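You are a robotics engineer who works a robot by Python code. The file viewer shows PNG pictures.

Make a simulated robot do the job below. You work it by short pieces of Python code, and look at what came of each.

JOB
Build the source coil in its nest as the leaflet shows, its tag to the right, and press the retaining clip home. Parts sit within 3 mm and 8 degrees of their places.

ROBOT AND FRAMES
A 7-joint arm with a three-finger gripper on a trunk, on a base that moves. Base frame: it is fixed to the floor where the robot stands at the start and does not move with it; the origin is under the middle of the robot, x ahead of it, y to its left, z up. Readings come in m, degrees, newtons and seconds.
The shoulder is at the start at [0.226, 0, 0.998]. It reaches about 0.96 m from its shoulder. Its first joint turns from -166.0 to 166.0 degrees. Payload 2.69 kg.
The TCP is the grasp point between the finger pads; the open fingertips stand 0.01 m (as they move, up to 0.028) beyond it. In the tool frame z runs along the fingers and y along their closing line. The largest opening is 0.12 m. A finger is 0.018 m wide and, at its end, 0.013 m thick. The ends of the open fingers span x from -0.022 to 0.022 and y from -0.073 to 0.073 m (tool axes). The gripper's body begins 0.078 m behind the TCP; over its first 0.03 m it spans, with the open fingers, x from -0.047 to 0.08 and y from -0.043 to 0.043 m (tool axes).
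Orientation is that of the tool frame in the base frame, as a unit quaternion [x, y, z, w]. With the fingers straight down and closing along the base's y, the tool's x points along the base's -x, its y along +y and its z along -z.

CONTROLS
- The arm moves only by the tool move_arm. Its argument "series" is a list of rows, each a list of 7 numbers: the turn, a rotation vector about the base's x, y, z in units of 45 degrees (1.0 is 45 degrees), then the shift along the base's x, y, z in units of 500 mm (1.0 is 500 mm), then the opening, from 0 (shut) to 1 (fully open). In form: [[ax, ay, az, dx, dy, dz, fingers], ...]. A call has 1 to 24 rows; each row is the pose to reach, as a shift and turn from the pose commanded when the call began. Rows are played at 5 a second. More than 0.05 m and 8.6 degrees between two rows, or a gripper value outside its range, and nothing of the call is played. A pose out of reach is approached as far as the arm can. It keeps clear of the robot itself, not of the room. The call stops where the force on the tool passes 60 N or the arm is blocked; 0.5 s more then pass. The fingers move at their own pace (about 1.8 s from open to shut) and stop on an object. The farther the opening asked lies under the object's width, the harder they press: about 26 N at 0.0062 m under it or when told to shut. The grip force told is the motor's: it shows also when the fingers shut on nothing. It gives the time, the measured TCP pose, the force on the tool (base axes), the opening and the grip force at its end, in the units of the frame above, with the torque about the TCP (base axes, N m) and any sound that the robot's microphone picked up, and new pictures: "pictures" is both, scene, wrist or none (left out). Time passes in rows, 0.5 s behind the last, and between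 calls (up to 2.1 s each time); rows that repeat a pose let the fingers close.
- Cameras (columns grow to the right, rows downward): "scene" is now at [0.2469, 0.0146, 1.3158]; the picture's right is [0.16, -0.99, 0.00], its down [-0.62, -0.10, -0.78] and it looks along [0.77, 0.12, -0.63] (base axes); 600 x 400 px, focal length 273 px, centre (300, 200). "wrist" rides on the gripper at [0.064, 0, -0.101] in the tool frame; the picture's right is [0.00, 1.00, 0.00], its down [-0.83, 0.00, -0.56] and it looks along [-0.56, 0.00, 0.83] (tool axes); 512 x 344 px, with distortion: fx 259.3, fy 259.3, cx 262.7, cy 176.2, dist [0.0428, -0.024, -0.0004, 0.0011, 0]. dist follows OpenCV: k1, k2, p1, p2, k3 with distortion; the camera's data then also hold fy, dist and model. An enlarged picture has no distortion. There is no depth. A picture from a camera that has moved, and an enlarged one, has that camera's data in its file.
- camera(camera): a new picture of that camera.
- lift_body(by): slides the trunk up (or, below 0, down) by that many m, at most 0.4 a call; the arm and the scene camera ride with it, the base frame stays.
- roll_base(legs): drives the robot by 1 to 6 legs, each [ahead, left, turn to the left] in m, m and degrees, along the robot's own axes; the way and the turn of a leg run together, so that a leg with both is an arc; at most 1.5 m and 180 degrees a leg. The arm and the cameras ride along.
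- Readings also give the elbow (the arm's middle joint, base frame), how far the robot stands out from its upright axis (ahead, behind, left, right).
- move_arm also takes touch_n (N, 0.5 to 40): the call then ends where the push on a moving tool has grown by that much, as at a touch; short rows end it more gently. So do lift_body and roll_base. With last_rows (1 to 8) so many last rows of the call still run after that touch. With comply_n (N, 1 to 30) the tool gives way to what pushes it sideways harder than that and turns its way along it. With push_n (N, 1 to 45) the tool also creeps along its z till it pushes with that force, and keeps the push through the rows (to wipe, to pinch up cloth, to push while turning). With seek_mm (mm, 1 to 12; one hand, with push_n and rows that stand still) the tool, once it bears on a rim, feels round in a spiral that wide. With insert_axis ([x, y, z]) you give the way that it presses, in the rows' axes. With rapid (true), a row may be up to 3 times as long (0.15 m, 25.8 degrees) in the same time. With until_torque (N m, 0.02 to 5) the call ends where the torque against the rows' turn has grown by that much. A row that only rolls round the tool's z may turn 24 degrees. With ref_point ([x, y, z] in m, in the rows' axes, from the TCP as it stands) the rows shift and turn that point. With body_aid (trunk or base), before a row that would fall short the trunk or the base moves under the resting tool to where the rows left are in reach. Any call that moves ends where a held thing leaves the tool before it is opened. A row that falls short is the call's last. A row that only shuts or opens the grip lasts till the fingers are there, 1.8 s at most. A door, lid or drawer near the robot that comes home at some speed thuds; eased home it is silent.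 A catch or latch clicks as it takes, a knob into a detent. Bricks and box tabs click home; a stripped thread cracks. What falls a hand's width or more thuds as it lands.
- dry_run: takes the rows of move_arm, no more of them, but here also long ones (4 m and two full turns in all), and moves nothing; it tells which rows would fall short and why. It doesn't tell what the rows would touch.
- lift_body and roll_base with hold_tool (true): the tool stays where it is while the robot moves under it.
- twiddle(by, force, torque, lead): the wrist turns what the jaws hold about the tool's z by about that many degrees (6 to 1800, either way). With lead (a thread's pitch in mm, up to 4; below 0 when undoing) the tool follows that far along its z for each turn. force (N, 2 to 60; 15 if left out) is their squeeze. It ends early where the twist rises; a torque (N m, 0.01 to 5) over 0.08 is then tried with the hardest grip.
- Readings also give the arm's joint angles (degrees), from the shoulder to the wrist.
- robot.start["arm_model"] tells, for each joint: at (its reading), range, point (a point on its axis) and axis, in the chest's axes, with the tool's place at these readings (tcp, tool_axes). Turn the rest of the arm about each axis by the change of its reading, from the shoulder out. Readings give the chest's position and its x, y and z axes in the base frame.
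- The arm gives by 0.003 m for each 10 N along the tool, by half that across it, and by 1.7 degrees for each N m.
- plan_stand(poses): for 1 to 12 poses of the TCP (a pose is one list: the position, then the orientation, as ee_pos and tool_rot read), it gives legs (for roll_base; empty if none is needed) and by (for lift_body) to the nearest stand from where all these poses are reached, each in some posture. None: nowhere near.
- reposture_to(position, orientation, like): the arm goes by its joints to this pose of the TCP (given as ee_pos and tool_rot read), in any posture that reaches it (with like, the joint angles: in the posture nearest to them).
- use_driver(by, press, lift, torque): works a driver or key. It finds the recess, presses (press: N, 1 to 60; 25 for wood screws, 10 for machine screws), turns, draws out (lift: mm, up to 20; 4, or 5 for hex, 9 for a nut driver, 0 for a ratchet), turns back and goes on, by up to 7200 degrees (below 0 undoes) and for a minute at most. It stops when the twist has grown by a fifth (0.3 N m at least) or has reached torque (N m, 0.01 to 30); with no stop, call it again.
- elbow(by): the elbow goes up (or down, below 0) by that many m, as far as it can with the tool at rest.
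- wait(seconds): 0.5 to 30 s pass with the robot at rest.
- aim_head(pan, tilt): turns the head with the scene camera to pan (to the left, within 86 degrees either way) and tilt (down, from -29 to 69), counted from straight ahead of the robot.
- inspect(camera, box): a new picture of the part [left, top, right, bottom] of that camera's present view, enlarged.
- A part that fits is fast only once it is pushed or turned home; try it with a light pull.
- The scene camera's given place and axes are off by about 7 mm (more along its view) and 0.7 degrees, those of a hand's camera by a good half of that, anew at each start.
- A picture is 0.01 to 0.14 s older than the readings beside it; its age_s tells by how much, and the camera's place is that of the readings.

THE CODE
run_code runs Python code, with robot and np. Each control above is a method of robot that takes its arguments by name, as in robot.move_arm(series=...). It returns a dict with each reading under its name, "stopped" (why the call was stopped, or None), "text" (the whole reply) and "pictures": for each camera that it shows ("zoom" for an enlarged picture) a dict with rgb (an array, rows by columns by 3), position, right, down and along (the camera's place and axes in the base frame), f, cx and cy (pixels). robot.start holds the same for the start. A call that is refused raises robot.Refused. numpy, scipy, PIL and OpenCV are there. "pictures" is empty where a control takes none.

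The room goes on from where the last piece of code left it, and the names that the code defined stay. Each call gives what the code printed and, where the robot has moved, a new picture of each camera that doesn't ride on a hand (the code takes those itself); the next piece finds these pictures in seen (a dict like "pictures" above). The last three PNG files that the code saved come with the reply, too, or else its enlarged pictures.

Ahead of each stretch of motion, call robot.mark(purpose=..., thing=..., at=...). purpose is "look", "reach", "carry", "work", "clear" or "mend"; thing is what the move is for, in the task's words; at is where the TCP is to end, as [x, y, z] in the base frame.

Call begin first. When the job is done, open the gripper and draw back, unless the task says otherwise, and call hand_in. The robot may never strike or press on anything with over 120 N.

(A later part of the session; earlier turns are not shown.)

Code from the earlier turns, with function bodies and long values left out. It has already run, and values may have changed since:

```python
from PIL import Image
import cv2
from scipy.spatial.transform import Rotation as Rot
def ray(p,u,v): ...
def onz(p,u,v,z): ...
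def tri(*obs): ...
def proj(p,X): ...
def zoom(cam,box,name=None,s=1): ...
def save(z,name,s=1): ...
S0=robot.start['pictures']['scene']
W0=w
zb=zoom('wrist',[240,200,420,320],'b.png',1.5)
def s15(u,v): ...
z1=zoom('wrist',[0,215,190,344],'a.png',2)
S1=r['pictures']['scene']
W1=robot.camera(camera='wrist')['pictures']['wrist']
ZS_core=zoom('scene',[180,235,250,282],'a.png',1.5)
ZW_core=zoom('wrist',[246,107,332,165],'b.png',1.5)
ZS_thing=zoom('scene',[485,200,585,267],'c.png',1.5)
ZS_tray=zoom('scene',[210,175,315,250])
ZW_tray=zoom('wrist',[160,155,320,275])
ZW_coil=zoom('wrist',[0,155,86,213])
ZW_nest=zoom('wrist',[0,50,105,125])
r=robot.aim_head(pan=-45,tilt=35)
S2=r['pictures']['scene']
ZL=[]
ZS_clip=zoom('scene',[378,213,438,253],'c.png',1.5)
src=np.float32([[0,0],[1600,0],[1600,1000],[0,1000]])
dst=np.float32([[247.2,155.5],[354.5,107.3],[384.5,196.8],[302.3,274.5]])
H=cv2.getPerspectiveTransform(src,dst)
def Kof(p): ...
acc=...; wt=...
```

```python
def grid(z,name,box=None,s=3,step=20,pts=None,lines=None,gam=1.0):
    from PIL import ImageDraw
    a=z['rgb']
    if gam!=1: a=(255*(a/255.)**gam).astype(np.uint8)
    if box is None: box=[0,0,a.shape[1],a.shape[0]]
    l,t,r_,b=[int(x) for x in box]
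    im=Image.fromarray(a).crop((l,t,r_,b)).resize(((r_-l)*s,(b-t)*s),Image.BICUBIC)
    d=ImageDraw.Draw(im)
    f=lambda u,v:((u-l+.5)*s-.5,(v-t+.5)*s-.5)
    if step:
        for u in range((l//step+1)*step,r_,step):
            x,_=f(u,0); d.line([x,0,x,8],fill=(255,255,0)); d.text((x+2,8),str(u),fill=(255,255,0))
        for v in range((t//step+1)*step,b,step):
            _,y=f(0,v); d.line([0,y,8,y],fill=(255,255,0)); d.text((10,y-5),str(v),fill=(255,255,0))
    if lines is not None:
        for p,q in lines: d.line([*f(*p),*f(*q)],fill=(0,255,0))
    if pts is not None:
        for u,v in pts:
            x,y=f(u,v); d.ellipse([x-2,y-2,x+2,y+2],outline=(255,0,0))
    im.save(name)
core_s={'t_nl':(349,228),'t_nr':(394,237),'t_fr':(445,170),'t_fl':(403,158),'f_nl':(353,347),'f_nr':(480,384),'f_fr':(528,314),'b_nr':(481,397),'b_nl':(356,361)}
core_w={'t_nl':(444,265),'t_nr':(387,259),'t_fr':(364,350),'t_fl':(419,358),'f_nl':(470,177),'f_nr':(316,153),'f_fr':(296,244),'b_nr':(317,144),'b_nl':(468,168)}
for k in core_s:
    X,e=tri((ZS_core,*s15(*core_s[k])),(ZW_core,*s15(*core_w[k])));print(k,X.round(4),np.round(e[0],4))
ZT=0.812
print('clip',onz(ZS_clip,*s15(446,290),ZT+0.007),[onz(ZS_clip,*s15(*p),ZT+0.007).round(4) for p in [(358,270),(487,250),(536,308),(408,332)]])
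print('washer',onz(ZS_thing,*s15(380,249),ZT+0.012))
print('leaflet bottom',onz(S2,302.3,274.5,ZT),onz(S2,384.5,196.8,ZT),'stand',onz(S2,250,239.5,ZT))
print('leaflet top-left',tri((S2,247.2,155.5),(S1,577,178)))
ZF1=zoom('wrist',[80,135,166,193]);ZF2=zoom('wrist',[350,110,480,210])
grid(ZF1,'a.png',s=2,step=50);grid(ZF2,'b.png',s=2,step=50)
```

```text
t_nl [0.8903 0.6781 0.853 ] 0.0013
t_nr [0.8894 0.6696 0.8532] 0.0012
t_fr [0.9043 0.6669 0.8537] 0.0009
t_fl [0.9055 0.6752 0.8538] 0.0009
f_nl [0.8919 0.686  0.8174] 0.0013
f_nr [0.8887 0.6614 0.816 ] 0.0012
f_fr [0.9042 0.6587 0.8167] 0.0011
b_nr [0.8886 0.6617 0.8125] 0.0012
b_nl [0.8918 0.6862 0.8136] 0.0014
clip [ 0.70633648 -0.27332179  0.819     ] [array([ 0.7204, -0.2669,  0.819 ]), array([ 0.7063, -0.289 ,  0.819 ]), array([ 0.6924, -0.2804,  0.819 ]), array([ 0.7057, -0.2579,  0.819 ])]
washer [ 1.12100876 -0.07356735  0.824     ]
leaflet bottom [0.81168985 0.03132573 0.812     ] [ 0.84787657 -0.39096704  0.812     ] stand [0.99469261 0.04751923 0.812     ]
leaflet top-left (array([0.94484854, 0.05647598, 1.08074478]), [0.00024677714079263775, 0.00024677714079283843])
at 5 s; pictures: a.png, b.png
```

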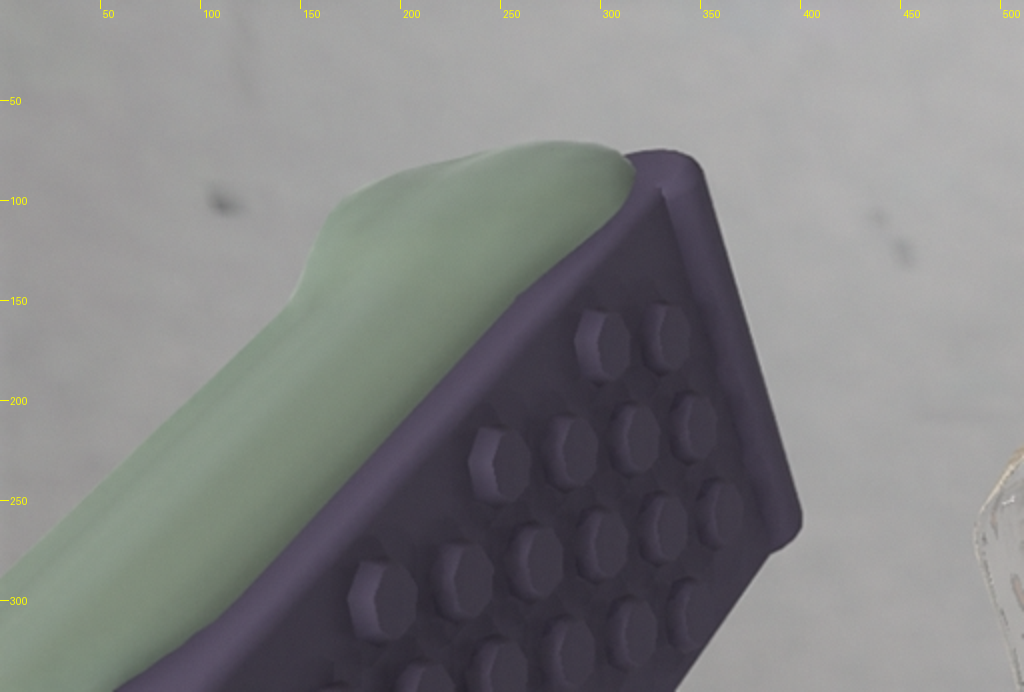

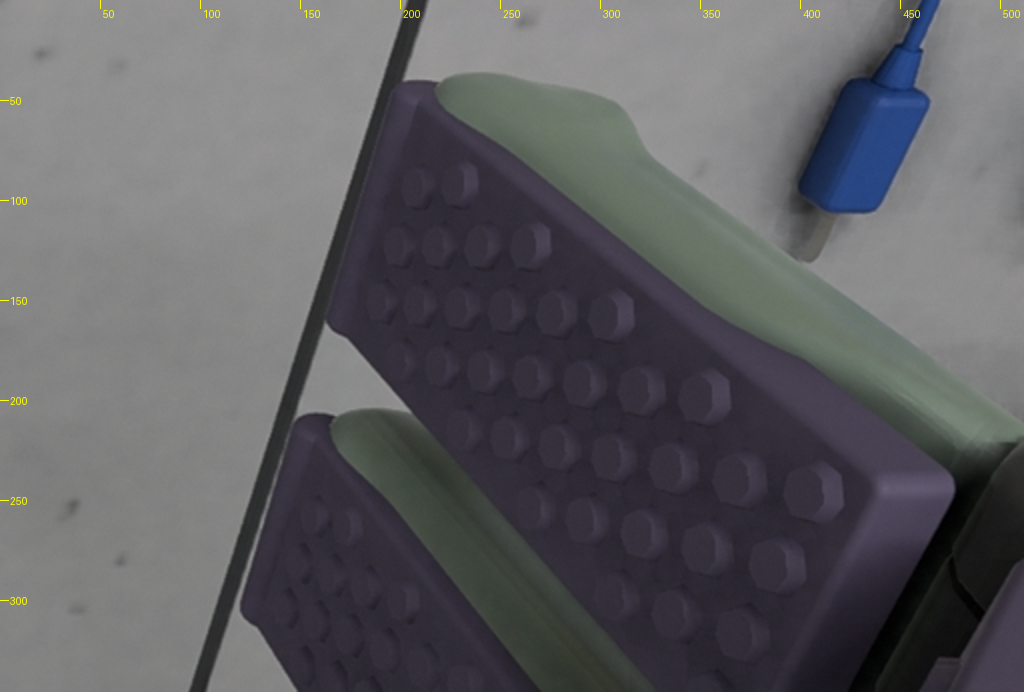

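```python
AM=robot.start['arm_model']
AT=np.array(AM['at']);PT=np.array(AM['point']);AX=np.array(AM['axis']);AX/=np.linalg.norm(AX,axis=1)[:,None];RG=np.array(AM['range'])
def fk(q,chest):
    R=np.eye(3);t=np.zeros(3);pts=[]
    for i in range(7):
        pts.append(R@PT[i]+t)
        Ri=Rot.from_rotvec(AX[i]*np.radians(q[i]-AT[i])).as_matrix()
        t=R@(PT[i]-Ri@PT[i])+t;R=R@Ri
    return np.array(pts)+chest,R@np.array(AM['tcp'])+t+chest,R@np.array(AM['tool_axes']).T
def Rtool(yaw): return (Rot.from_euler('z',yaw,degrees=True)*Rot.from_quat([0,1,0,0]))
from scipy.optimize import least_squares
def ik(p,yaw,chest,q0,ez=None):
    Rt=Rtool(yaw).as_matrix()
    def f(q):
        P,t,R=fk(q,chest)
        e=[*(t-p)*1000,*Rot.from_matrix(R@Rt.T).as_rotvec()*300,*(q-q0)*0.003]
        if ez is not None: e.append((P[3][2]-ez)*30)
        return e
    s=least_squares(f,np.clip(q0,RG[:,0]+.1,RG[:,1]-.1),bounds=(RG[:,0],RG[:,1]))
    P,t,R=fk(s.x,chest)
    return s.x,P,np.linalg.norm(t-p)
def segd(a,b,c,d):
    s=np.linspace(0,1,60)[:,None]
    A=a+(b-a)*s;B=c+(d-c)*s
    return np.linalg.norm(A[:,None]-B[None],axis=2).min()
LT0=np.array([0.945,0.056,1.08]);LT1=np.array([0.975,-0.385,1.08])
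q0=AT.copy()
for bx,by,lift in [(0.29,0.4,0),(0.32,0.3,0.03),(0.32,0.2,0.03),(0.32,0.1,0.03),(0.32,0.2,0),(0.32,0.1,0)]:
    ch=np.array([bx+0.126,by,0.998+lift]);print(bx,by,lift)
    for nm,p,yaw in [('washer',[1.12,-0.074,0.845],0),('nest',[0.83,0.29,0.86],0),('nest hi',[0.83,0.29,0.95],0),('clip',[0.706,-0.273,0.84],30)]:
        for ez in (None,1.3):
            q,P,e=ik(np.array(p),yaw,ch,q0,ez)
            print('  ',nm,q.round(0),P[3].round(3),round(e,4),'d',round(min(segd(P[3],P[5],LT0,LT1),segd(P[1],P[3],LT0,LT1)),3))
def hd(P): 
    return np.degrees(np.arctan2(P[1],P[0]))
h=np.array([onz(ZS_thing,*s15(*p),ZT+0.012) for p in [(355,224),(394,233),(407,272),(368,263)]]);print(h.round(4),hd(h[0]-h[3]),hd(h[1]-h[2]),np.linalg.norm(h[0]-h[3]),np.linalg.norm(h[0]-h[1]))
h=np.array([onz(ZS_thing,*s15(*p),ZT+0.002) for p in [(224,191),(464,241),(506,361),(254,305)]]);print(h.round(4),hd(h[0]-h[3]),hd(h[1]-h[2]))
```

```text
0.29 0.4 0
   washer [  65.   99.  -94.   60.  -90.   84. -172.] [0.701 0.093 1.051] 0.0725 d 0.02
   washer [  65.   99.  -94.   60.  -90.   84. -172.] [0.701 0.094 1.051] 0.0725 d 0.019
   nest [  84.   87.  -71.  134.  -79.  106. -129.] [0.586 0.045 0.989] 0.0 d 0.247
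   nest [  92.  124.  -85.  134.  -61.   70. -142.] [0.54  0.102 1.202] 0.0 d 0.26
   nest hi [  79.   91.  -57.  127.  -68.  115. -127.] [0.612 0.052 1.021] 0.0 d 0.248
   nest hi [  96.  124.  -71.  127.  -52.   83. -145.] [0.519 0.106 1.209] 0.0 d 0.281
   clip [ 102.  124. -147.   98. -127.    9. -172.] [0.469 0.088 1.175] 0.1144 d 0.366
   clip [ 102.  124. -147.   98. -127.    9. -172.] [0.469 0.088 1.175] 0.1144 d 0.366
0.32 0.3 0.03
   washer [  65.   95.  -89.   66.  -90.   90. -172.] [ 0.732 -0.009  1.058] 0.0318 d 0.011
   washer [  65.   95.  -90.   66.  -90.   90. -172.] [ 0.732 -0.009  1.06 ] 0.0317 d 0.011
   nest [  73.   90.  -76.  144.  -79.   98. -109.] [ 0.682 -0.035  1.037] 0.0 d 0.202
   nest [  79.  124.  -86.  144.  -65.   65. -119.] [0.638 0.015 1.231] 0.0 d 0.237
   nest hi [  66.   88.  -58.  138.  -66.  113. -104.] [ 0.718 -0.018  1.032] 0.0 d 0.189
   nest hi [  85.  124.  -69.  138.  -52.   78. -125.] [0.604 0.013 1.24 ] 0.0 d 0.266
   clip [ 110.  124. -136.  116. -123.   27. -172.] [ 0.463 -0.002  1.208] 0.1146 d 0.317
   clip [ 110.  124. -136.  116. -123.   27. -172.] [ 0.463 -0.002  1.208] 0.1146 d 0.317
0.32 0.2 0.03
   washer [  59.   95.  -89.   67.  -86.   93. -172.] [ 0.759 -0.09   1.06 ] 0.0 d 0.009
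   washer [  59.  100.  -96.   68.  -78.   88. -172.] [ 0.758 -0.087  1.086] 0.001 d 0.003
   nest [ 54.  95. -78. 141. -78.  94. -91.] [ 0.786 -0.068  1.065] 0.0 d 0.143
   nest [  57.  124.  -87.  141.  -65.   66. -101.] [ 0.736 -0.032  1.231] 0.0 d 0.196
   nest hi [ 51.  97. -63. 136. -65. 104. -90.] [ 0.795 -0.056  1.085] 0.0 d 0.143
   nest hi [  63.  124.  -71.  136.  -53.   78. -106.] [ 0.707 -0.046  1.239] 0.0 d 0.23
   clip [ 116.  124. -118.  132. -111.   49. -172.] [ 0.437 -0.089  1.215] 0.1001 d 0.264
   clip [ 116.  124. -118.  132. -111.   49. -172.] [ 0.437 -0.089  1.215] 0.1001 d 0.264
0.32 0.1 0.03
   washer [  56.   95.  -88.   79.  -85.   93. -158.] [ 0.774 -0.179  1.061] 0.0 d 0.009
   washer [  45.  124. -131.   79.  -43.   65. -171.] [ 0.784 -0.103  1.21 ] 0.0 d 0.06
   nest [ 34.  98. -81. 134. -78.  90. -80.] [ 0.86  -0.07   1.085] 0.0 d 0.094
   nest [ 36. 124. -92. 134. -65.  66. -88.] [ 0.81  -0.046  1.228] 0.0 d 0.162
   nest hi [ 34. 104. -69. 129. -66.  97. -81.] [ 0.852 -0.066  1.125] 0.0 d 0.11
   nest hi [ 41. 124. -76. 129. -55.  79. -92.] [ 0.791 -0.066  1.236] 0.0 d 0.195
   clip [ 118.  124. -107.  142.  -99.   59. -172.] [ 0.431 -0.183  1.221] 0.0823 d 0.243
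   clip [ 118.  124. -107.  142.  -99.   59. -172.] [ 0.431 -0.183  1.221] 0.0823 d 0.243
0.32 0.2 0
   washer [  59.   94.  -82.   66.  -90.   99. -172.] [ 0.763 -0.088  1.025] 0.0001 d 0.025
   washer [  59.  100.  -92.   67.  -80.   92. -172.] [ 0.758 -0.087  1.06 ] 0.0013 d 0.009
   nest [ 53.  95. -73. 140. -73.  97. -91.] [ 0.788 -0.065  1.04 ] 0.0 d 0.143
   nest [  60.  124.  -81.  140.  -61.   70. -103.] [ 0.724 -0.038  1.204] 0.0 d 0.195
   nest hi [ 50.  98. -58. 133. -62. 107. -90.] [ 0.799 -0.05   1.065] 0.0 d 0.138
   nest hi [  64.  124.  -66.  133.  -50.   82. -107.] [ 0.702 -0.047  1.211] 0.0 d 0.224
   clip [ 119.  124. -111.  133. -107.   54. -172.] [ 0.426 -0.083  1.189] 0.1067 d 0.256
   clip [ 119.  124. -111.  133. -107.   54. -172.] [ 0.426 -0.083  1.189] 0.1067 d 0.256
0.32 0.1 0
   washer [  56.   97.  -86.   78.  -84.   95. -158.] [ 0.775 -0.176  1.043] 0.0 d 0.018
   washer [  48.  124. -125.   78.  -46.   70. -170.] [ 0.775 -0.111  1.182] 0.0 d 0.047
   nest [ 34. 100. -77. 132. -74.  93. -80.] [ 0.857 -0.07   1.069] 0.0 d 0.097
   nest [ 38. 124. -86. 132. -62.  70. -89.] [ 0.802 -0.055  1.201] 0.0 d 0.156
   nest hi [ 34. 105. -65. 126. -63. 100. -82.] [ 0.85  -0.063  1.108] 0.0 d 0.107
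   nest hi [ 41. 124. -72. 126. -53.  83. -92.] [ 0.787 -0.069  1.208] 0.0 d 0.185
   clip [ 114.   83.  -72.  136.  -86.  115. -172.] [ 0.431 -0.242  0.968] 0.1038 d 0.197
   clip [ 114.   84.  -72.  136.  -86.  115. -172.] [ 0.431 -0.242  0.968] 0.1037 d 0.197
[[ 1.1309 -0.0713  0.824 ]
 [ 1.1287 -0.0806  0.824 ]
 [ 1.1123 -0.0767  0.824 ]
 [ 1.1144 -0.0676  0.824 ]] -12.675704660996459 -13.236338275813184 0.016979077919391985 0.009543231110906205
[[ 1.152  -0.0493  0.814 ]
 [ 1.1405 -0.1092  0.814 ]
 [ 1.0908 -0.0971  0.814 ]
 [ 1.1026 -0.0378  0.814 ]] -13.176726594765926 -13.705648444897951
at 5 s; pictures: none, as the robot has not moved
```

```python
BL=onz(S2,302.3,274.5,ZT);BR=onz(S2,384.5,196.8,ZT)
e=(BR-BL)/np.linalg.norm(BR-BL);n=np.cross([0,0,1],e)
def ff(x):
    u=n*np.sin(x[1])+np.array([0,0,1])*np.cos(x[1])
    return np.r_[proj(S2,BL+x[0]*u)[0]-[247.2,155.5],proj(S2,BR+x[0]*u)[0]-[354.5,107.3],proj(S1,BL+x[0]*u)[0]-[577,178]]
s=least_squares(ff,[0.28,0.4]);print(s.x,s.fun.round(1))
u=n*np.sin(s.x[1])+np.array([0,0,1])*np.cos(s.x[1]);LT0=BL+s.x[0]*u;LT1=BR+s.x[0]*u;print(LT0,LT1)
def ik2(p,yaw,chest,q0,q2):
    Rt=Rtool(yaw).as_matrix()
    def f(q):
        P,t,R=fk(q,chest)
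        return [*(t-p)*1000,*Rot.from_matrix(R@Rt.T).as_rotvec()*300,(q[1]-q2)*0.1]
    s=least_squares(f,np.clip(q0,RG[:,0]+.1,RG[:,1]-.1),bounds=(RG[:,0],RG[:,1]))
    P,t,R=fk(s.x,chest)
    return s.x,P,np.linalg.norm(t-p)
for bx in (0.29,0.33,0.38,0.43):
  for by in (0.2,0.1,0,-0.1,-0.2):
    ch=np.array([bx+0.126,by,0.998+0.035])
    q,P,e=ik2(np.array([1.12,-0.074,0.845]),-13,ch,np.array([45,120,-120,80,-45,65,-140.]),122)
    qn,Pn,en=ik2(np.array([0.83,0.29,0.86]),0,ch,AT,120)
    print(bx,by,q.round(0),P[3].round(3),round(e,4),'d',round(segd(P[3],P[5],LT0,LT1),3),round(segd(P[4],P[5],LT0,LT1),3),round(segd(P[1],P[3],LT0,LT1),3),'| nest',qn.round(0),Pn[3].round(2),round(en,3))
```

```text
[0.30037658 0.51834404] [ 1.  -0.8  0.   1.1 -0.3 -0.4]
[0.95996575 0.04403165 1.07291936] [ 0.99615246 -0.37826112  1.07291936]
0.29 0.2 [  45.  115. -134.   58.  -43.   73. -172.] [ 0.772 -0.019  1.164] 0.0 d 0.043 0.052 0.213 | nest [  55.  120.  -90.  136.  -68.   69. -103.] [ 0.72 -0.04  1.21] 0.0
0.29 0.1 [  39.  122. -138.   70.  -39.   66. -162.] [ 0.779 -0.082  1.202] 0.0 d 0.057 0.068 0.23 | nest [ 35. 120. -93. 129. -68.  69. -91.] [ 0.79 -0.05  1.21] 0.0
0.29 0 [  35.  122. -131.   76.  -45.   66. -148.] [ 0.791 -0.16   1.204] 0.0 d 0.059 0.069 0.227 | nest [ 16. 120. -99. 118. -66.  69. -85.] [ 0.83 -0.05  1.21] 0.0
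0.29 -0.1 [  27.  122. -129.   77.  -46.   66. -138.] [ 0.812 -0.217  1.205] 0.0 d 0.061 0.073 0.215 | nest [  -2.  120. -106.  103.  -62.   70.  -85.] [ 0.83 -0.05  1.2 ] 0.0
0.29 -0.2 [  14.  122. -133.   74.  -43.   66. -131.] [ 0.831 -0.253  1.203] 0.0 d 0.063 0.076 0.202 | nest [ -21.  120. -118.   83.  -55.   70.  -90.] [ 0.8  -0.06  1.2 ] 0.0
0.33 0.2 [  49.  122. -137.   70.  -39.   66. -171.] [ 0.783 -0.026  1.202] 0.0 d 0.058 0.068 0.223 | nest [ 57. 120. -86. 143. -68.  69. -98.] [ 0.75 -0.04  1.21] 0.0
0.33 0.1 [  49.  122. -126.   81.  -49.   66. -155.] [ 0.784 -0.121  1.206] 0.0 d 0.059 0.068 0.232 | nest [ 35. 120. -90. 135. -68.  69. -84.] [ 0.83 -0.05  1.21] 0.0
0.33 0 [  44.  122. -121.   87.  -53.   66. -141.] [ 0.804 -0.196  1.208] 0.0 d 0.062 0.072 0.222 | nest [ 16. 120. -96. 123. -67.  69. -78.] [ 0.87 -0.05  1.21] 0.0
0.33 -0.1 [  34.  122. -120.   88.  -53.   66. -130.] [ 0.833 -0.253  1.209] 0.0 d 0.065 0.076 0.204 | nest [  -2.  120. -104.  108.  -64.   70.  -78.] [ 0.87 -0.05  1.21] 0.0
0.33 -0.2 [  22.  122. -123.   85.  -51.   66. -123.] [ 0.86  -0.291  1.208] 0.0 d 0.069 0.082 0.186 | nest [ -21.  120. -114.   89.  -57.   70.  -83.] [ 0.84 -0.06  1.2 ] 0.0
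0.38 0.2 [  62.  122. -124.   83.  -50.   66. -164.] [ 0.781 -0.064  1.207] 0.0 d 0.06 0.068 0.23 | nest [ 57. 120. -83. 147. -65.  69. -93.] [ 0.8  -0.04  1.22] 0.014
0.38 0.1 [  60.  122. -117.   93.  -56.   66. -148.] [ 0.792 -0.154  1.21 ] 0.0 d 0.061 0.07 0.23 | nest [ 35. 120. -87. 142. -68.  69. -76.] [ 0.88 -0.05  1.21] 0.0
0.38 0 [  53.  122. -113.   99.  -59.   66. -134.] [ 0.821 -0.229  1.212] 0.0 d 0.065 0.075 0.213 | nest [ 14. 120. -93. 129. -68.  69. -70.] [ 0.92 -0.04  1.21] 0.0
0.38 -0.1 [  42.  122. -113.  100.  -59.   66. -123.] [ 0.859 -0.287  1.212] 0.0 d 0.071 0.082 0.19 | nest [  -4.  120. -101.  113.  -65.   70.  -70.] [ 0.92 -0.04  1.21] 0.0
0.38 -0.2 [  29.  122. -115.   97.  -58.   66. -114.] [ 0.895 -0.325  1.211] 0.0 d 0.077 0.09 0.169 | nest [ -22.  120. -111.   94.  -59.   70.  -75.] [ 0.89 -0.05  1.2 ] 0.0
0.43 0.2 [  72.  122. -116.   94.  -57.   66. -160.] [ 0.783 -0.088  1.211] 0.0 d 0.061 0.068 0.231 | nest [ 52. 121. -82. 147. -60.  71. -90.] [ 0.87 -0.02  1.22] 0.043
0.43 0.1 [  69.  122. -110.  104.  -61.   66. -144.] [ 0.8   -0.178  1.213] 0.0 d 0.063 0.071 0.226 | nest [ 31. 120. -84. 147. -67.  69. -67.] [ 0.94 -0.03  1.22] 0.004
0.43 0 [  61.  122. -107.  110.  -63.   66. -129.] [ 0.837 -0.255  1.215] 0.0 d 0.068 0.078 0.205 | nest [ 11. 120. -91. 134. -68.  69. -61.] [ 0.97 -0.02  1.21] 0.0
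0.43 -0.1 [  49.  122. -107.  111.  -63.   65. -116.] [ 0.884 -0.313  1.215] 0.0 d 0.076 0.088 0.177 | nest [ -7. 120. -99. 118. -66.  69. -62.] [ 0.96 -0.03  1.21] 0.0
0.43 -0.2 [  35.  122. -108.  107.  -62.   66. -106.] [ 0.93  -0.351  1.214] 0.0 d 0.086 0.1 0.152 | nest [ -24.  120. -108.   98.  -61.   70.  -68.] [ 0.93 -0.04  1.2 ] 0.0
at 5 s; pictures: none, as the robot has not moved
```

```python
ch1=np.array([0.4166,0.3999,0.9984])
P,t,R=fk(AT,np.array([0.1259,-0.0003,0.9979]))
uv=proj(S0,P[3:7]);print(uv)
grid(S0,'a.png',box=[60,0,540,230],s=3,pts=uv,lines=[(uv[1],uv[2]),(uv[0],uv[1]),(uv[2],uv[3])])
def linedist(o,d,a,b):
    e=(b-a)/np.linalg.norm(b-a);n=np.cross(d,e);n/=np.linalg.norm(n)
    s=np.linalg.lstsq(np.stack([d,-e],1),a-o,rcond=None)[0]
    return round(abs((a-o)@n),3),round(s[1],3),n.round(2)
for p in [(170,66),(200,79),(240,92),(280,104),(320,116),(345,124),(360,140),(390,152)]:
    print(p,linedist(*ray(S0,*p),P[5],P[4]))
print('rest corner',onz(z1,(822+.5)/2-.5,(512+.5)/2-.5,ZT+.002))
print('wall',onz(W1,200,279,ZT),onz(W1,330,280,ZT),onz(ZS_thing,*s15(500,17),ZT),onz(S2,200,202,ZT))
for nm,p,h in [('rib nl top',(355,291),.010),('rib nr top',(420,303),.010),('rib nl bot',(360,313),.002),('rib nr bot',(410,324),.002),('rib fl top',(333,203),.010),('w near',(410,290),.012),('w far',(350,208),.012),('w left',(317,238),.012),('w right',(443,262),.012)]:
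    print(nm,onz(ZS_thing,*s15(*p),ZT+h).round(4))
grid(ZS_thing,'b.png',box=[140,110,350,260],s=6)
```

```text
[[451.32197563 156.25181146]
 [358.25218144  93.89588203]
 [111.17784191   5.09554384]
 [139.64023547  85.25413711]]
(170, 66) (np.float64(0.034), np.float64(0.058), array([-0.38,  0.25, -0.89]))
(200, 79) (np.float64(0.036), np.float64(0.087), array([-0.39,  0.25, -0.89]))
(240, 92) (np.float64(0.036), np.float64(0.128), array([-0.39,  0.25, -0.89]))
(280, 104) (np.float64(0.035), np.float64(0.17), array([-0.38,  0.25, -0.89]))
(320, 116) (np.float64(0.033), np.float64(0.214), array([-0.38,  0.25, -0.89]))
(345, 124) (np.float64(0.033), np.float64(0.242), array([-0.38,  0.25, -0.89]))
(360, 140) (np.float64(0.044), np.float64(0.264), array([-0.41,  0.24, -0.88]))
(390, 152) (np.float64(0.046), np.float64(0.302), array([-0.42,  0.24, -0.88]))
rest corner [ 1.08448106 -0.03268824  0.814     ]
wall [1.25710216 0.49911587 0.812     ] [1.25674675 0.78627108 0.812     ] [ 1.25791369 -0.1744888   0.812     ] [1.2506373  0.05756518 0.812     ]
rib nl top [ 1.1041 -0.0608  0.822 ]
rib nr top [ 1.102  -0.0765  0.822 ]
rib nl bot [ 1.1041 -0.0659  0.814 ]
rib nr bot [ 1.1018 -0.0777  0.814 ]
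rib fl top [ 1.1418 -0.071   0.822 ]
w near [ 1.1047 -0.0741  0.824 ]
w far [ 1.1379 -0.073   0.824 ]
w left [ 1.1229 -0.0579  0.824 ]
w right [ 1.1182 -0.0887  0.824 ]
at 5 s; pictures: a.png, b.png
```

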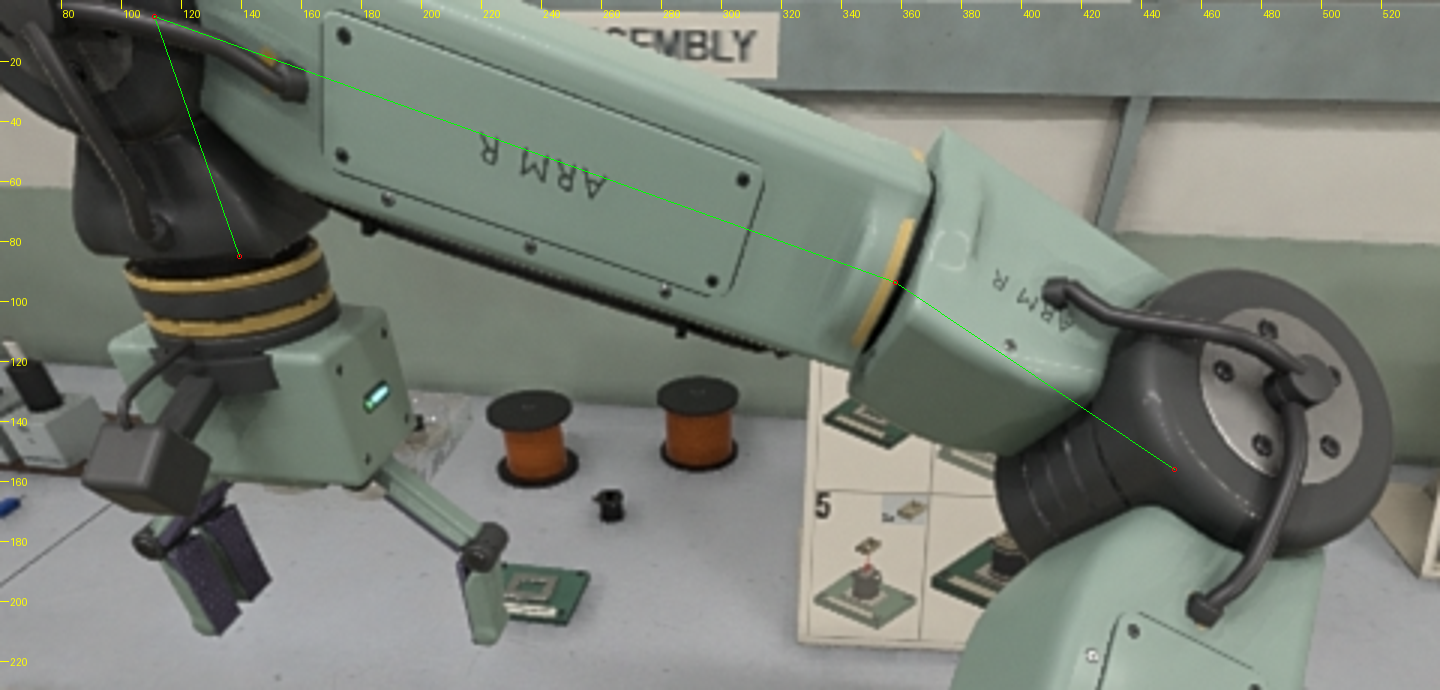

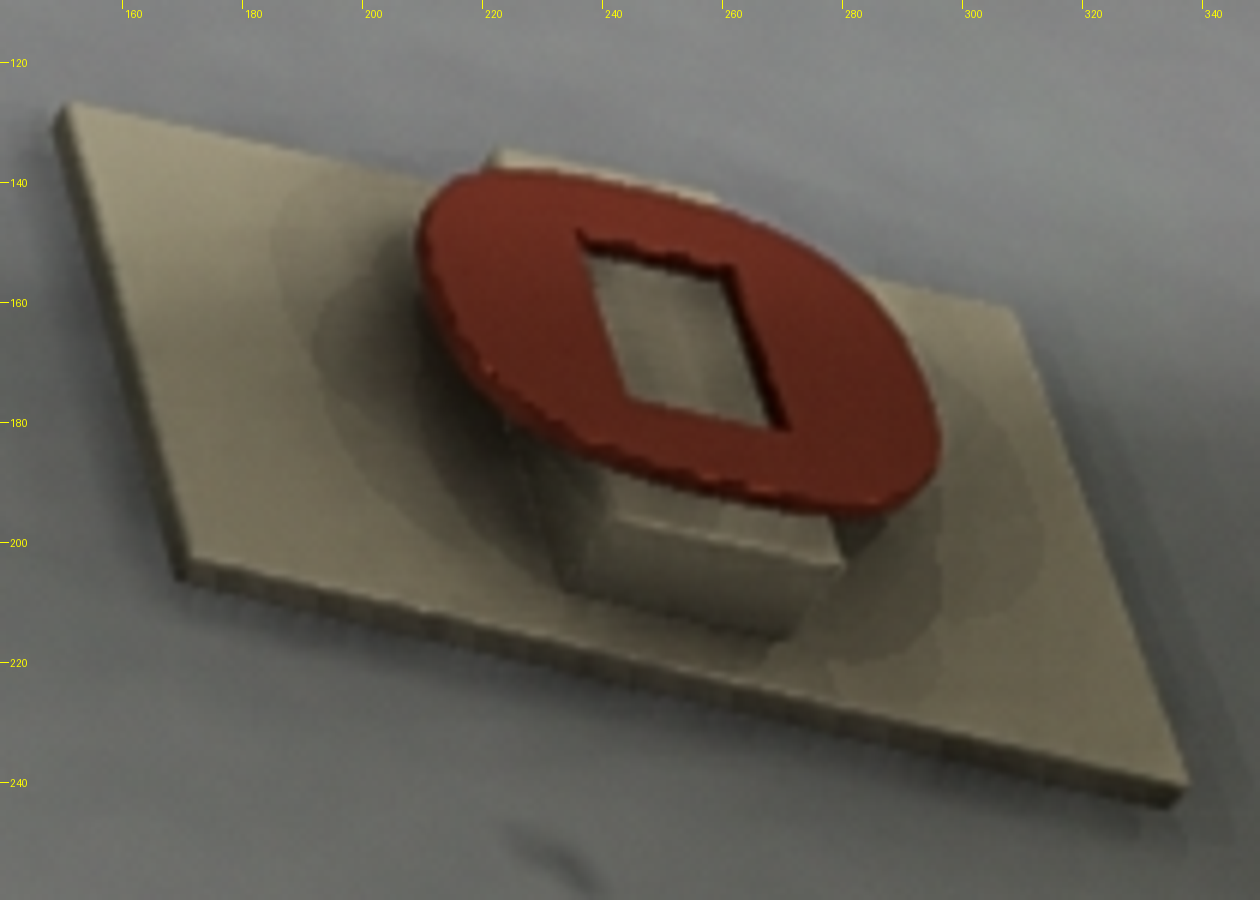

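```python
def pose(r): return np.array(r['ee_pos']),Rot.from_quat(r['tool_rot']).as_matrix()
def intool(p,r):
    t,R=pose(r);q=dict(p)
    q['position']=R.T@(np.array(p['position'])-t)
    for k in('right','down','along'): q[k]=R.T@np.array(p[k])
    return q
rr=robot.camera(camera='wrist');print(rr['text']);print(rr.keys())
st=robot.aim_head.__doc__
T0=intool(W0,robot.start);print({k:np.round(T0[k],4) for k in('position','right','down','along')})
R1={'ee_pos':[0.8091,0.6351,1.0622],'tool_rot':[-0.003,1,0,0]}
T1=intool(W1,R1);print({k:np.round(T1[k],4) for k in('position','right','down','along')})
def ony(p,u,v,y):
    o,d=ray(p,u,v);return o+d*(y-o[1])/d[1]
for p in [(349,80),(401,265)]: print(ony(intool(ZF1,R1),*p,-0.06).round(4))
for p in [(198,42),(162,163),(148,209),(119,305)]: print(ony(intool(ZF2,R1),*p,0.06).round(4))
h=np.array([onz(ZW_coil,*s15(*p),0.84) for p in [(137,269),(183,255),(261,333),(217,346)]]);print(h.round(4),hd(h[3]-h[0]),hd(h[2]-h[1]),np.linalg.norm(h[3]-h[0]),np.linalg.norm(h[1]-h[0]))
print(tri((ZW_coil,*s15(199,301)),(zb,*s15(137,406))))
```

```text
taken
dict_keys(['stopped', 'text', 'taken', 'pictures'])
{'position': array([ 0.065 , -0.0004, -0.1015]), 'right': array([0.0051, 1.    , 0.0011]), 'down': array([-0.8314,  0.0049, -0.5556]), 'along': array([-0.5556,  0.0019,  0.8314])}
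{'position': array([ 0.0639, -0.0011, -0.101 ]), 'right': array([0.0034, 1.    , 0.0018]), 'down': array([-0.8293,  0.0038, -0.5588]), 'along': array([-5.587e-01,  3.000e-04,  8.293e-01])}
[ 0.0043 -0.06    0.0107]
[-0.0136 -0.06    0.0103]
[0.0179 0.06   0.0111]
[-0.0001  0.06    0.0108]
[-0.0078  0.06    0.0108]
[-0.0257  0.06    0.0106]
[[0.9833 0.2593 0.84  ]
 [0.9803 0.2686 0.84  ]
 [0.9969 0.2737 0.84  ]
 [0.9998 0.2647 0.84  ]] 18.13127103833388 17.22242975203598 0.017339577886422198 0.00980014322012212
(array([0.99758351, 0.25429584, 0.82702653]), [0.002082565258598689, 0.0020825652585989623])
at 5 s; pictures: none, as the robot has not moved
```

```python
from scipy.interpolate import CubicSpline
CUR={'p':np.array([0.8091,0.6351,1.0622]),'R':Rot.from_quat([-0.003,1,0,0]),'g':1.0}
LOG=[]
def yawof(R):
    m=R.as_matrix();return np.degrees(np.arctan2(-m[1,0],-m[0,0]))
def mkrows(p,yaw=None,g=None,via=(),v=0.035,w=7.0,n=None,dyaw=None,R=None,gfrac=(0,0.8),yfrac=(0,1),hold=0):
    p0,R0,g0=CUR['p'],CUR['R'],CUR['g']
    if g is None:g=g0
    W=np.array([p0,*via,p],float)
    d=np.r_[0,np.cumsum(np.linalg.norm(np.diff(W,axis=0),axis=1)+1e-9)]
    cs=CubicSpline(d/d[-1],W,bc_type='natural')
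    ss=np.linspace(0,1,400);C=cs(ss);L=np.r_[0,np.cumsum(np.linalg.norm(np.diff(C,axis=0),axis=1)+1e-12)]
    if R is None: R=R0 if yaw is None else Rtool(yaw)
    if dyaw is None: dyaw=(yawof(R)-yawof(R0)+180)%360-180
    res=(Rot.from_euler('z',-dyaw,degrees=True)*R*R0.inv()).as_rotvec()
    if n is None: n=int(max(2,np.ceil(max(L[-1]/v,abs(dyaw)/w/(yfrac[1]-yfrac[0]))*1.3)))
    tt=np.linspace(0,1,1000);vv=np.minimum(1,np.minimum(tt,1-tt)/0.22+0.02);S=np.cumsum(vv);S=(S-S[0])/(S[-1]-S[0])
    rows=[]
    for i in range(1,n+1):
        s=np.interp(i/n,tt,S);x=cs(np.interp(s*L[-1],L,ss))
        sy=np.clip((s-yfrac[0])/(yfrac[1]-yfrac[0]),0,1)
        rv=(Rot.from_euler('z',dyaw*sy,degrees=True)*Rot.from_rotvec(res*sy)).as_rotvec(degrees=True)
        sg=np.clip((i/n-gfrac[0])/(gfrac[1]-gfrac[0]),0,1)
        rows.append([*(rv/45),*((x-p0)/0.5),g0+(g-g0)*sg])
    rows+= [rows[-1]]*hold
    return [[float(a) for a in r] for r in rows],np.array(p,float),R,g
def brief(r):
    R=Rot.from_quat(r['tool_rot']);z=R.as_matrix()[:,2]
    print('t',r['time_s'],'stop',r['stopped'],'pos',r['ee_pos'],'yaw %.2f'%yawof(R),'tilt',np.degrees(z[:2]).round(2),'F',r['contact_force'],'M',r['moment'],'grip',r['grip_width'],r['grip_force'])
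    print('  q',r['joint angles'],'elbow',r['elbow'],'chest',r['chest position'])
    known=('time_s','ee_pos','tool_rot','contact_force','moment','grip_width','grip_force','joint angles','elbow','trunk travel','robot x','stands out','chest','head pan')
    for l in r['text'].split('\n'):
        if not l.startswith(known): print('  >>',l)
def go(p,yaw=None,g=None,kw={},**k):
    global LAST
    rows,p,R,g=mkrows(p,yaw,g,**k)
    assert len(rows)<=24,len(rows)
    r=robot.move_arm(series=rows,**kw);LAST=r;LOG.append(r)
    if r['stopped'] is None: CUR.update(p=p,R=R,g=g)
    else: CUR.update(p=np.array(r['ee_pos']),R=R,g=g)
    brief(r);return r
robot.mark(purpose='reach',thing='core',at=[0.897,0.672,0.865])
r=go([0.893,0.672,0.905],yaw=-9,g=0.035/0.12,via=[[0.865,0.66,0.98]],n=9)
RA=r
WA=robot.camera(camera='wrist')['pictures']['wrist'];save(WA,'a.png',2)
TA=intool(WA,r);print({k:np.round(TA[k],4) for k in('position','right','down','along')})
```

```text
t 7.6 stop None pos [0.894, 0.6717, 0.9055] yaw -8.83 tilt [0. 0.] F [-0.4, 0.3, 0.3] M [0.03, 0.02, 0.01] grip 0.035 0.0
  q [20.2, 104.5, -79.4, 106.8, -73.0, 95.6, -81.9] elbow [0.8559, 0.3134, 1.0976] chest [0.417, 0.4003, 0.9984]
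  >> joints allow a turn about the tool's z of: [260.0, -90.0]
{'position': array([ 0.0635,  0.0013, -0.1004]), 'right': array([ 0.0018,  1.    , -0.001 ]), 'down': array([-0.8321,  0.001 , -0.5546]), 'along': array([-0.5546,  0.0019,  0.8322])}
at 8 s; pictures: scene, a.png
```

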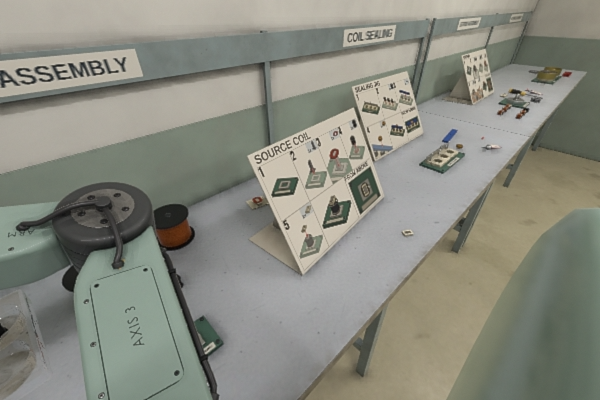

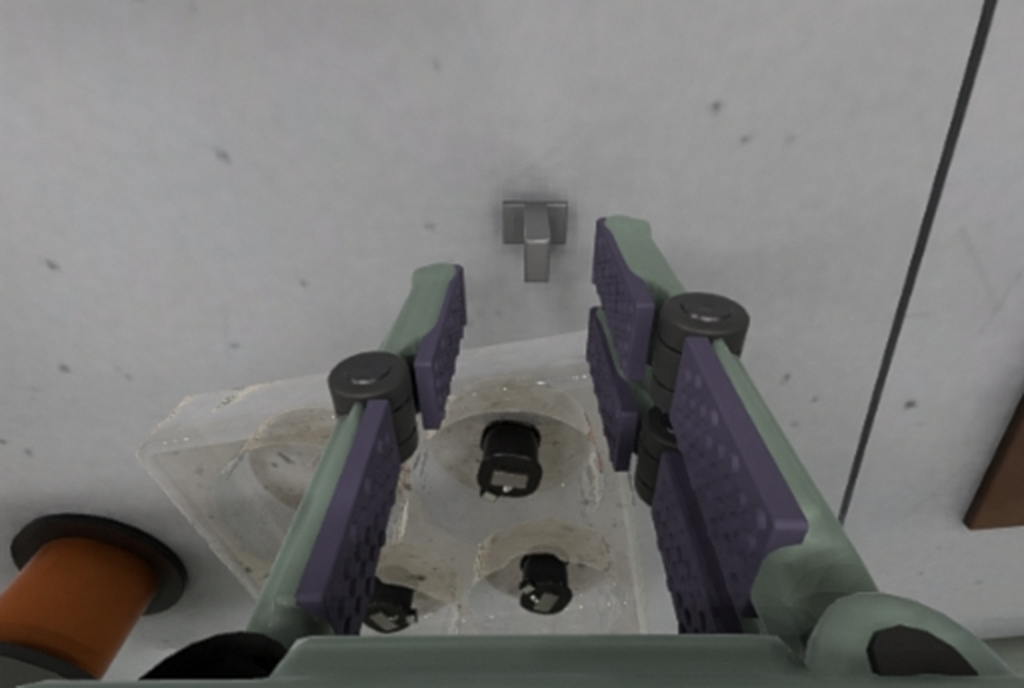

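```python
ZA1=zoom('wrist',[225,90,311,148]);ZA2=zoom('wrist',[205,95,333,181])
grid(ZA1,'a.png',box=[120,30,400,330],s=4);grid(ZA2,'b.png',s=3)
def tiles(cam='wrist'):
    return [zoom(cam,[l,t,l+171,t+115]) for t in (0,105,200) for l in (0,170,340)]
TLA=tiles()
print(ZA1['f'],ZA1['cx'],ZA1['cy'],ZA1['rgb'].shape)
```

```text
1547.4 224.7 512.5 (346, 512, 3)
at 8 s; pictures: a.png, b.png
```

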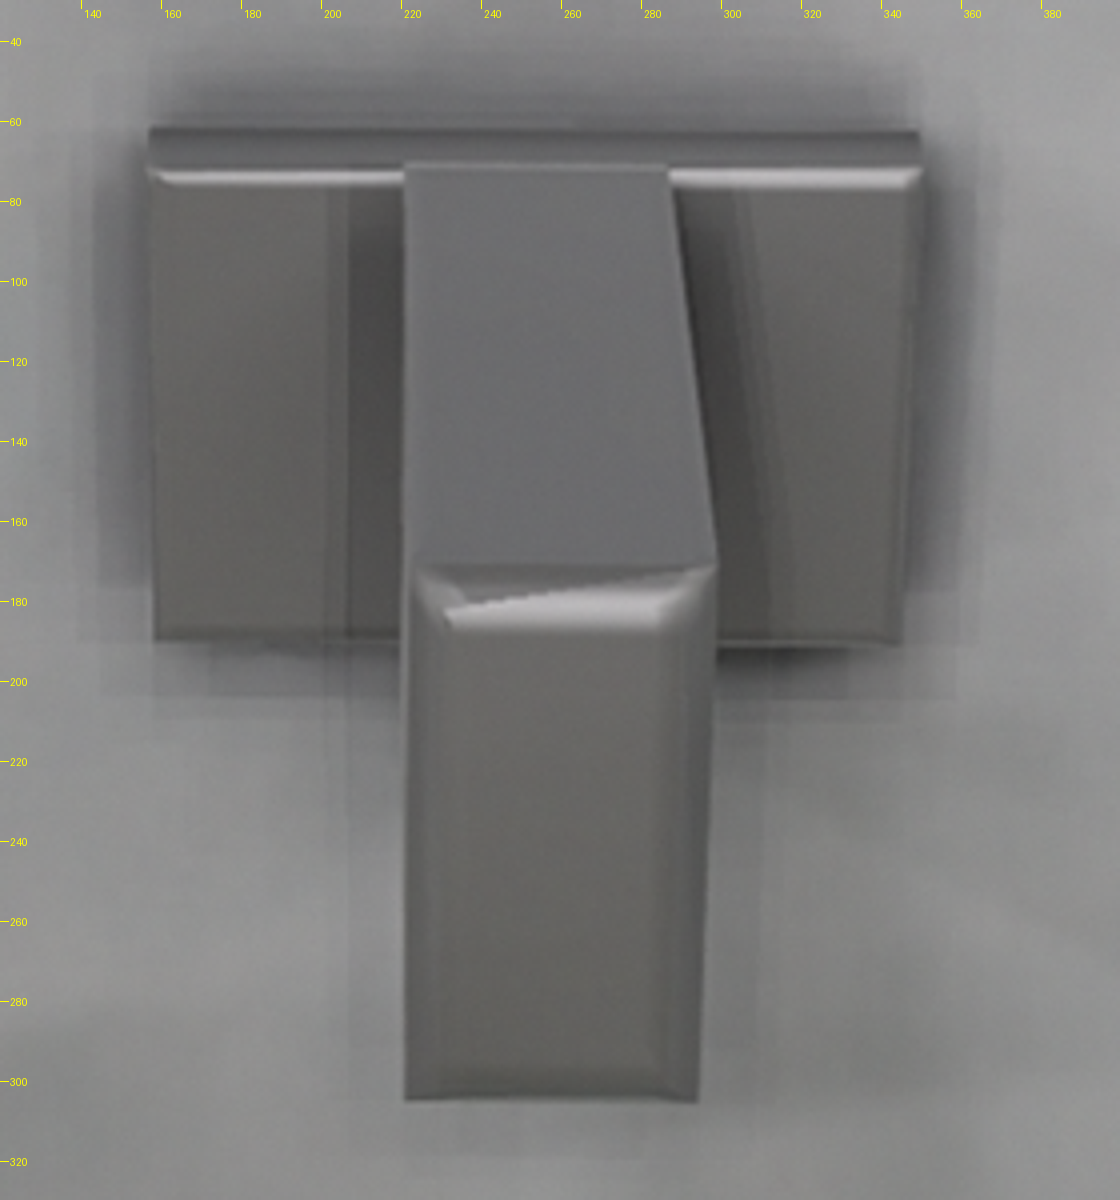

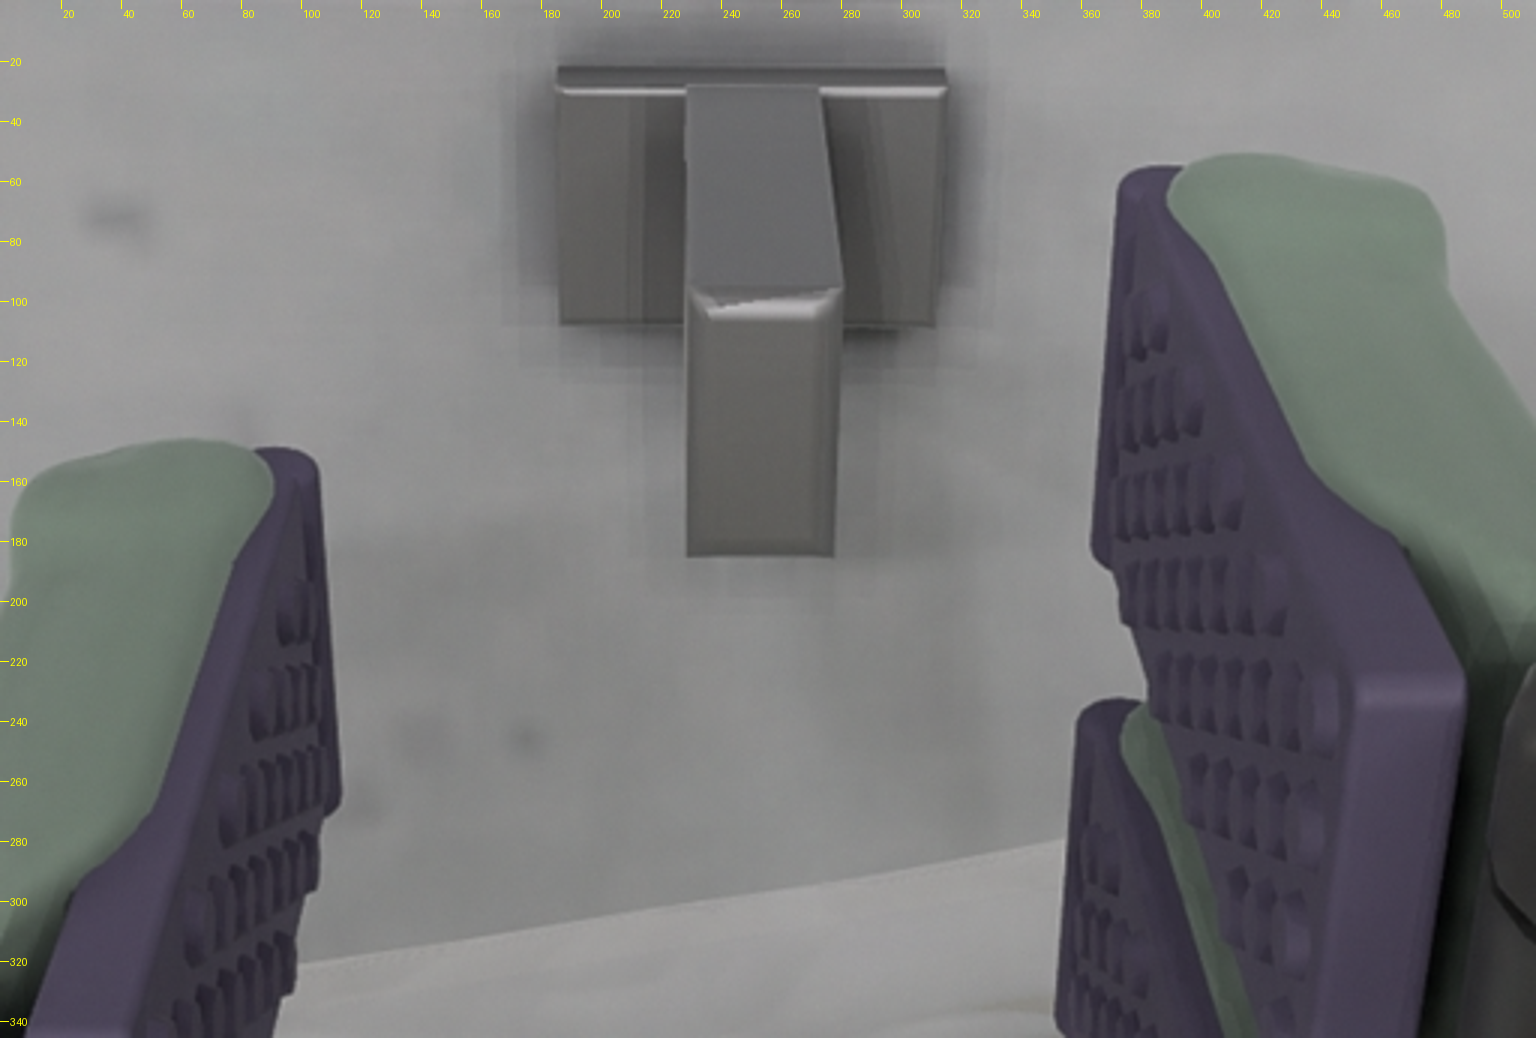

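```python
from scipy import ndimage as ndi
C_NOM=np.array([0.0641,0.0,-0.101]);a_=np.arctan2(0.5563,0.831)
RC_NOM=np.array([[0.0034,1,0.0006],[-np.cos(a_),0.003,-np.sin(a_)],[-np.sin(a_),0.0014,np.cos(a_)]]).T
U,_,Vt=np.linalg.svd(RC_NOM);RC_NOM=U@Vt
def camR(p):
    M=np.stack([p['right'],p['down'],p['along']],1);U,_,Vt=np.linalg.svd(M);return U@Vt
def nrm(p,u,v):
    if p.get('dist') is not None:
        K=np.array([[p['f'],0,p['cx']],[0,p.get('fy',p['f']),p['cy']],[0,0,1.]])
        return cv2.undistortPoints(np.array([[[u,v]]],float),K,np.array(p['dist'],float)).ravel()
    return np.array([(u+.5-p['cx'])/p['f'],(v+.5-p['cy'])/p['f']])
SH={}
def addshot(n,p,r):
    t,R=pose(r);R2=camR(p)@RC_NOM.T;t2=np.array(p['position'])-R2@C_NOM
    SH[n]=dict(t=(t+t2)/2,R=Rot.from_matrix([R,R2]).mean().as_matrix())
    print(n,'diff',((t2-t)*1000).round(1),Rot.from_matrix(R2@R.T).as_rotvec(degrees=True).round(2))
addshot('0',W0,robot.start);addshot('1',W1,R1);addshot('A',WA,RA)
def blobs(p,shot,sig_mm=1.0,thr=2.5):
    a=p['rgb'].astype(float);g=a.mean(2)
    dist=(SH[shot]['t'][2]+0.1-ZT)/0.83
    s=max(0.9,sig_mm*1e-3*p['f']/dist)
    d=ndi.gaussian_filter(g,2.2*s)-ndi.gaussian_filter(g,s)
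    k=int(5*s)+1
    sm=ndi.gaussian_filter(a,(s,s,0));sat=sm.max(2)-sm.min(2);sg=sm.mean(2)
    ok=(ndi.maximum_filter(sat,2*k+1)<14)&(ndi.minimum_filter(sg,2*k+1)>75)
    ok[:k]=0;ok[-k:]=0;ok[:,:k]=0;ok[:,-k:]=0
    m=(d==ndi.maximum_filter(d,2*k+1))&(d>thr)&ok
    out=[]
    for v,u in zip(*np.nonzero(m)):
        hx=d[v,u-1]-2*d[v,u]+d[v,u+1];hy=d[v-1,u]-2*d[v,u]+d[v+1,u]
        if min(-hx,-hy)<0.25*max(-hx,-hy):continue
        out.append((u-(d[v,u+1]-d[v,u-1])/2/hx,v-(d[v+1,u]-d[v-1,u])/2/hy))
    return out
SPK=[]
def addspecks(shot,pics):
    n=0
    for p in pics:
        for u,v in blobs(p,shot):
            X=onz(p,u,v,ZT)
            if X[0]<0.66 or X[0]>1.24 or (0.93<X[0]<1.2 and 0.47<X[1]<0.71):continue
            SPK.append((shot,nrm(p,u,v),X,max(0.35/p['f'],0.0006)));n+=1
    print(shot,n,'specks')
addspecks('0',[W0,zb]);addspecks('1',[W1,ZW_core,ZF1,ZF2,ZW_nest,ZW_coil]);addspecks('A',TLA)
from scipy.cluster.hierarchy import fclusterdata
def clusters(tol=0.007):
    X=np.array([s[2][:2] for s in SPK]);lab=fclusterdata(X,tol,criterion='distance',method='complete')
    return [[SPK[i] for i in np.nonzero(lab==l)[0]] for l in set(lab) if len({SPK[i][0] for i in np.nonzero(lab==l)[0]})>1]
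for c in clusters(): print([(s[0],s[2][:2].round(4).tolist()) for s in c])
# check pixel convention of zoom vs full
print(ZA1['cx'],(262.7-225)*ZA1['f']/259.3,ZA1['cy'],(176.2-90)*ZA1['f']/259.3)
```

```text
0 diff [-1.  -0.3  0.4] [-0.03  0.05  0.1 ]
1 diff [ 0.5 -1.2  0.2] [-0.07 -0.17  0.  ]
A diff [ 0.5  1.2 -0.7] [ 0.11  0.1  -0.09]
0 51 specks
1 78 specks
A 37 specks
[('0', [0.8373, 0.4323]), ('0', [0.8379, 0.4331]), ('1', [0.8367, 0.4298])]
[('1', [1.0207, 0.4669]), ('A', [1.0144, 0.4667])]
[('1', [0.8686, 0.7396]), ('A', [0.8701, 0.742])]
[('1', [0.8834, 0.7666]), ('1', [0.8839, 0.7674]), ('A', [0.8847, 0.7683])]
[('1', [0.8813, 0.7505]), ('1', [0.8816, 0.7509]), ('A', [0.8824, 0.7524])]
[('1', [0.8946, 0.6296]), ('1', [0.8954, 0.6302]), ('A', [0.8956, 0.6357])]
[('1', [0.9257, 0.6722]), ('A', [0.9238, 0.6696])]
[('1', [0.9249, 0.6775]), ('1', [0.9267, 0.6792]), ('A', [0.925, 0.6769])]
[('1', [0.8916, 0.6622]), ('A', [0.8907, 0.6666])]
[('1', [0.8409, 0.6462]), ('A', [0.844, 0.6516])]
[('1', [0.9937, 0.7787]), ('1', [0.9942, 0.7793]), ('A', [0.9908, 0.7797])]
[('1', [1.0096, 0.7938]), ('1', [1.0105, 0.7943]), ('A', [1.0064, 0.7941])]
224.7 224.97871191669876 512.5 514.4075588121866
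at 8 s; pictures: none, as the robot has not moved
```

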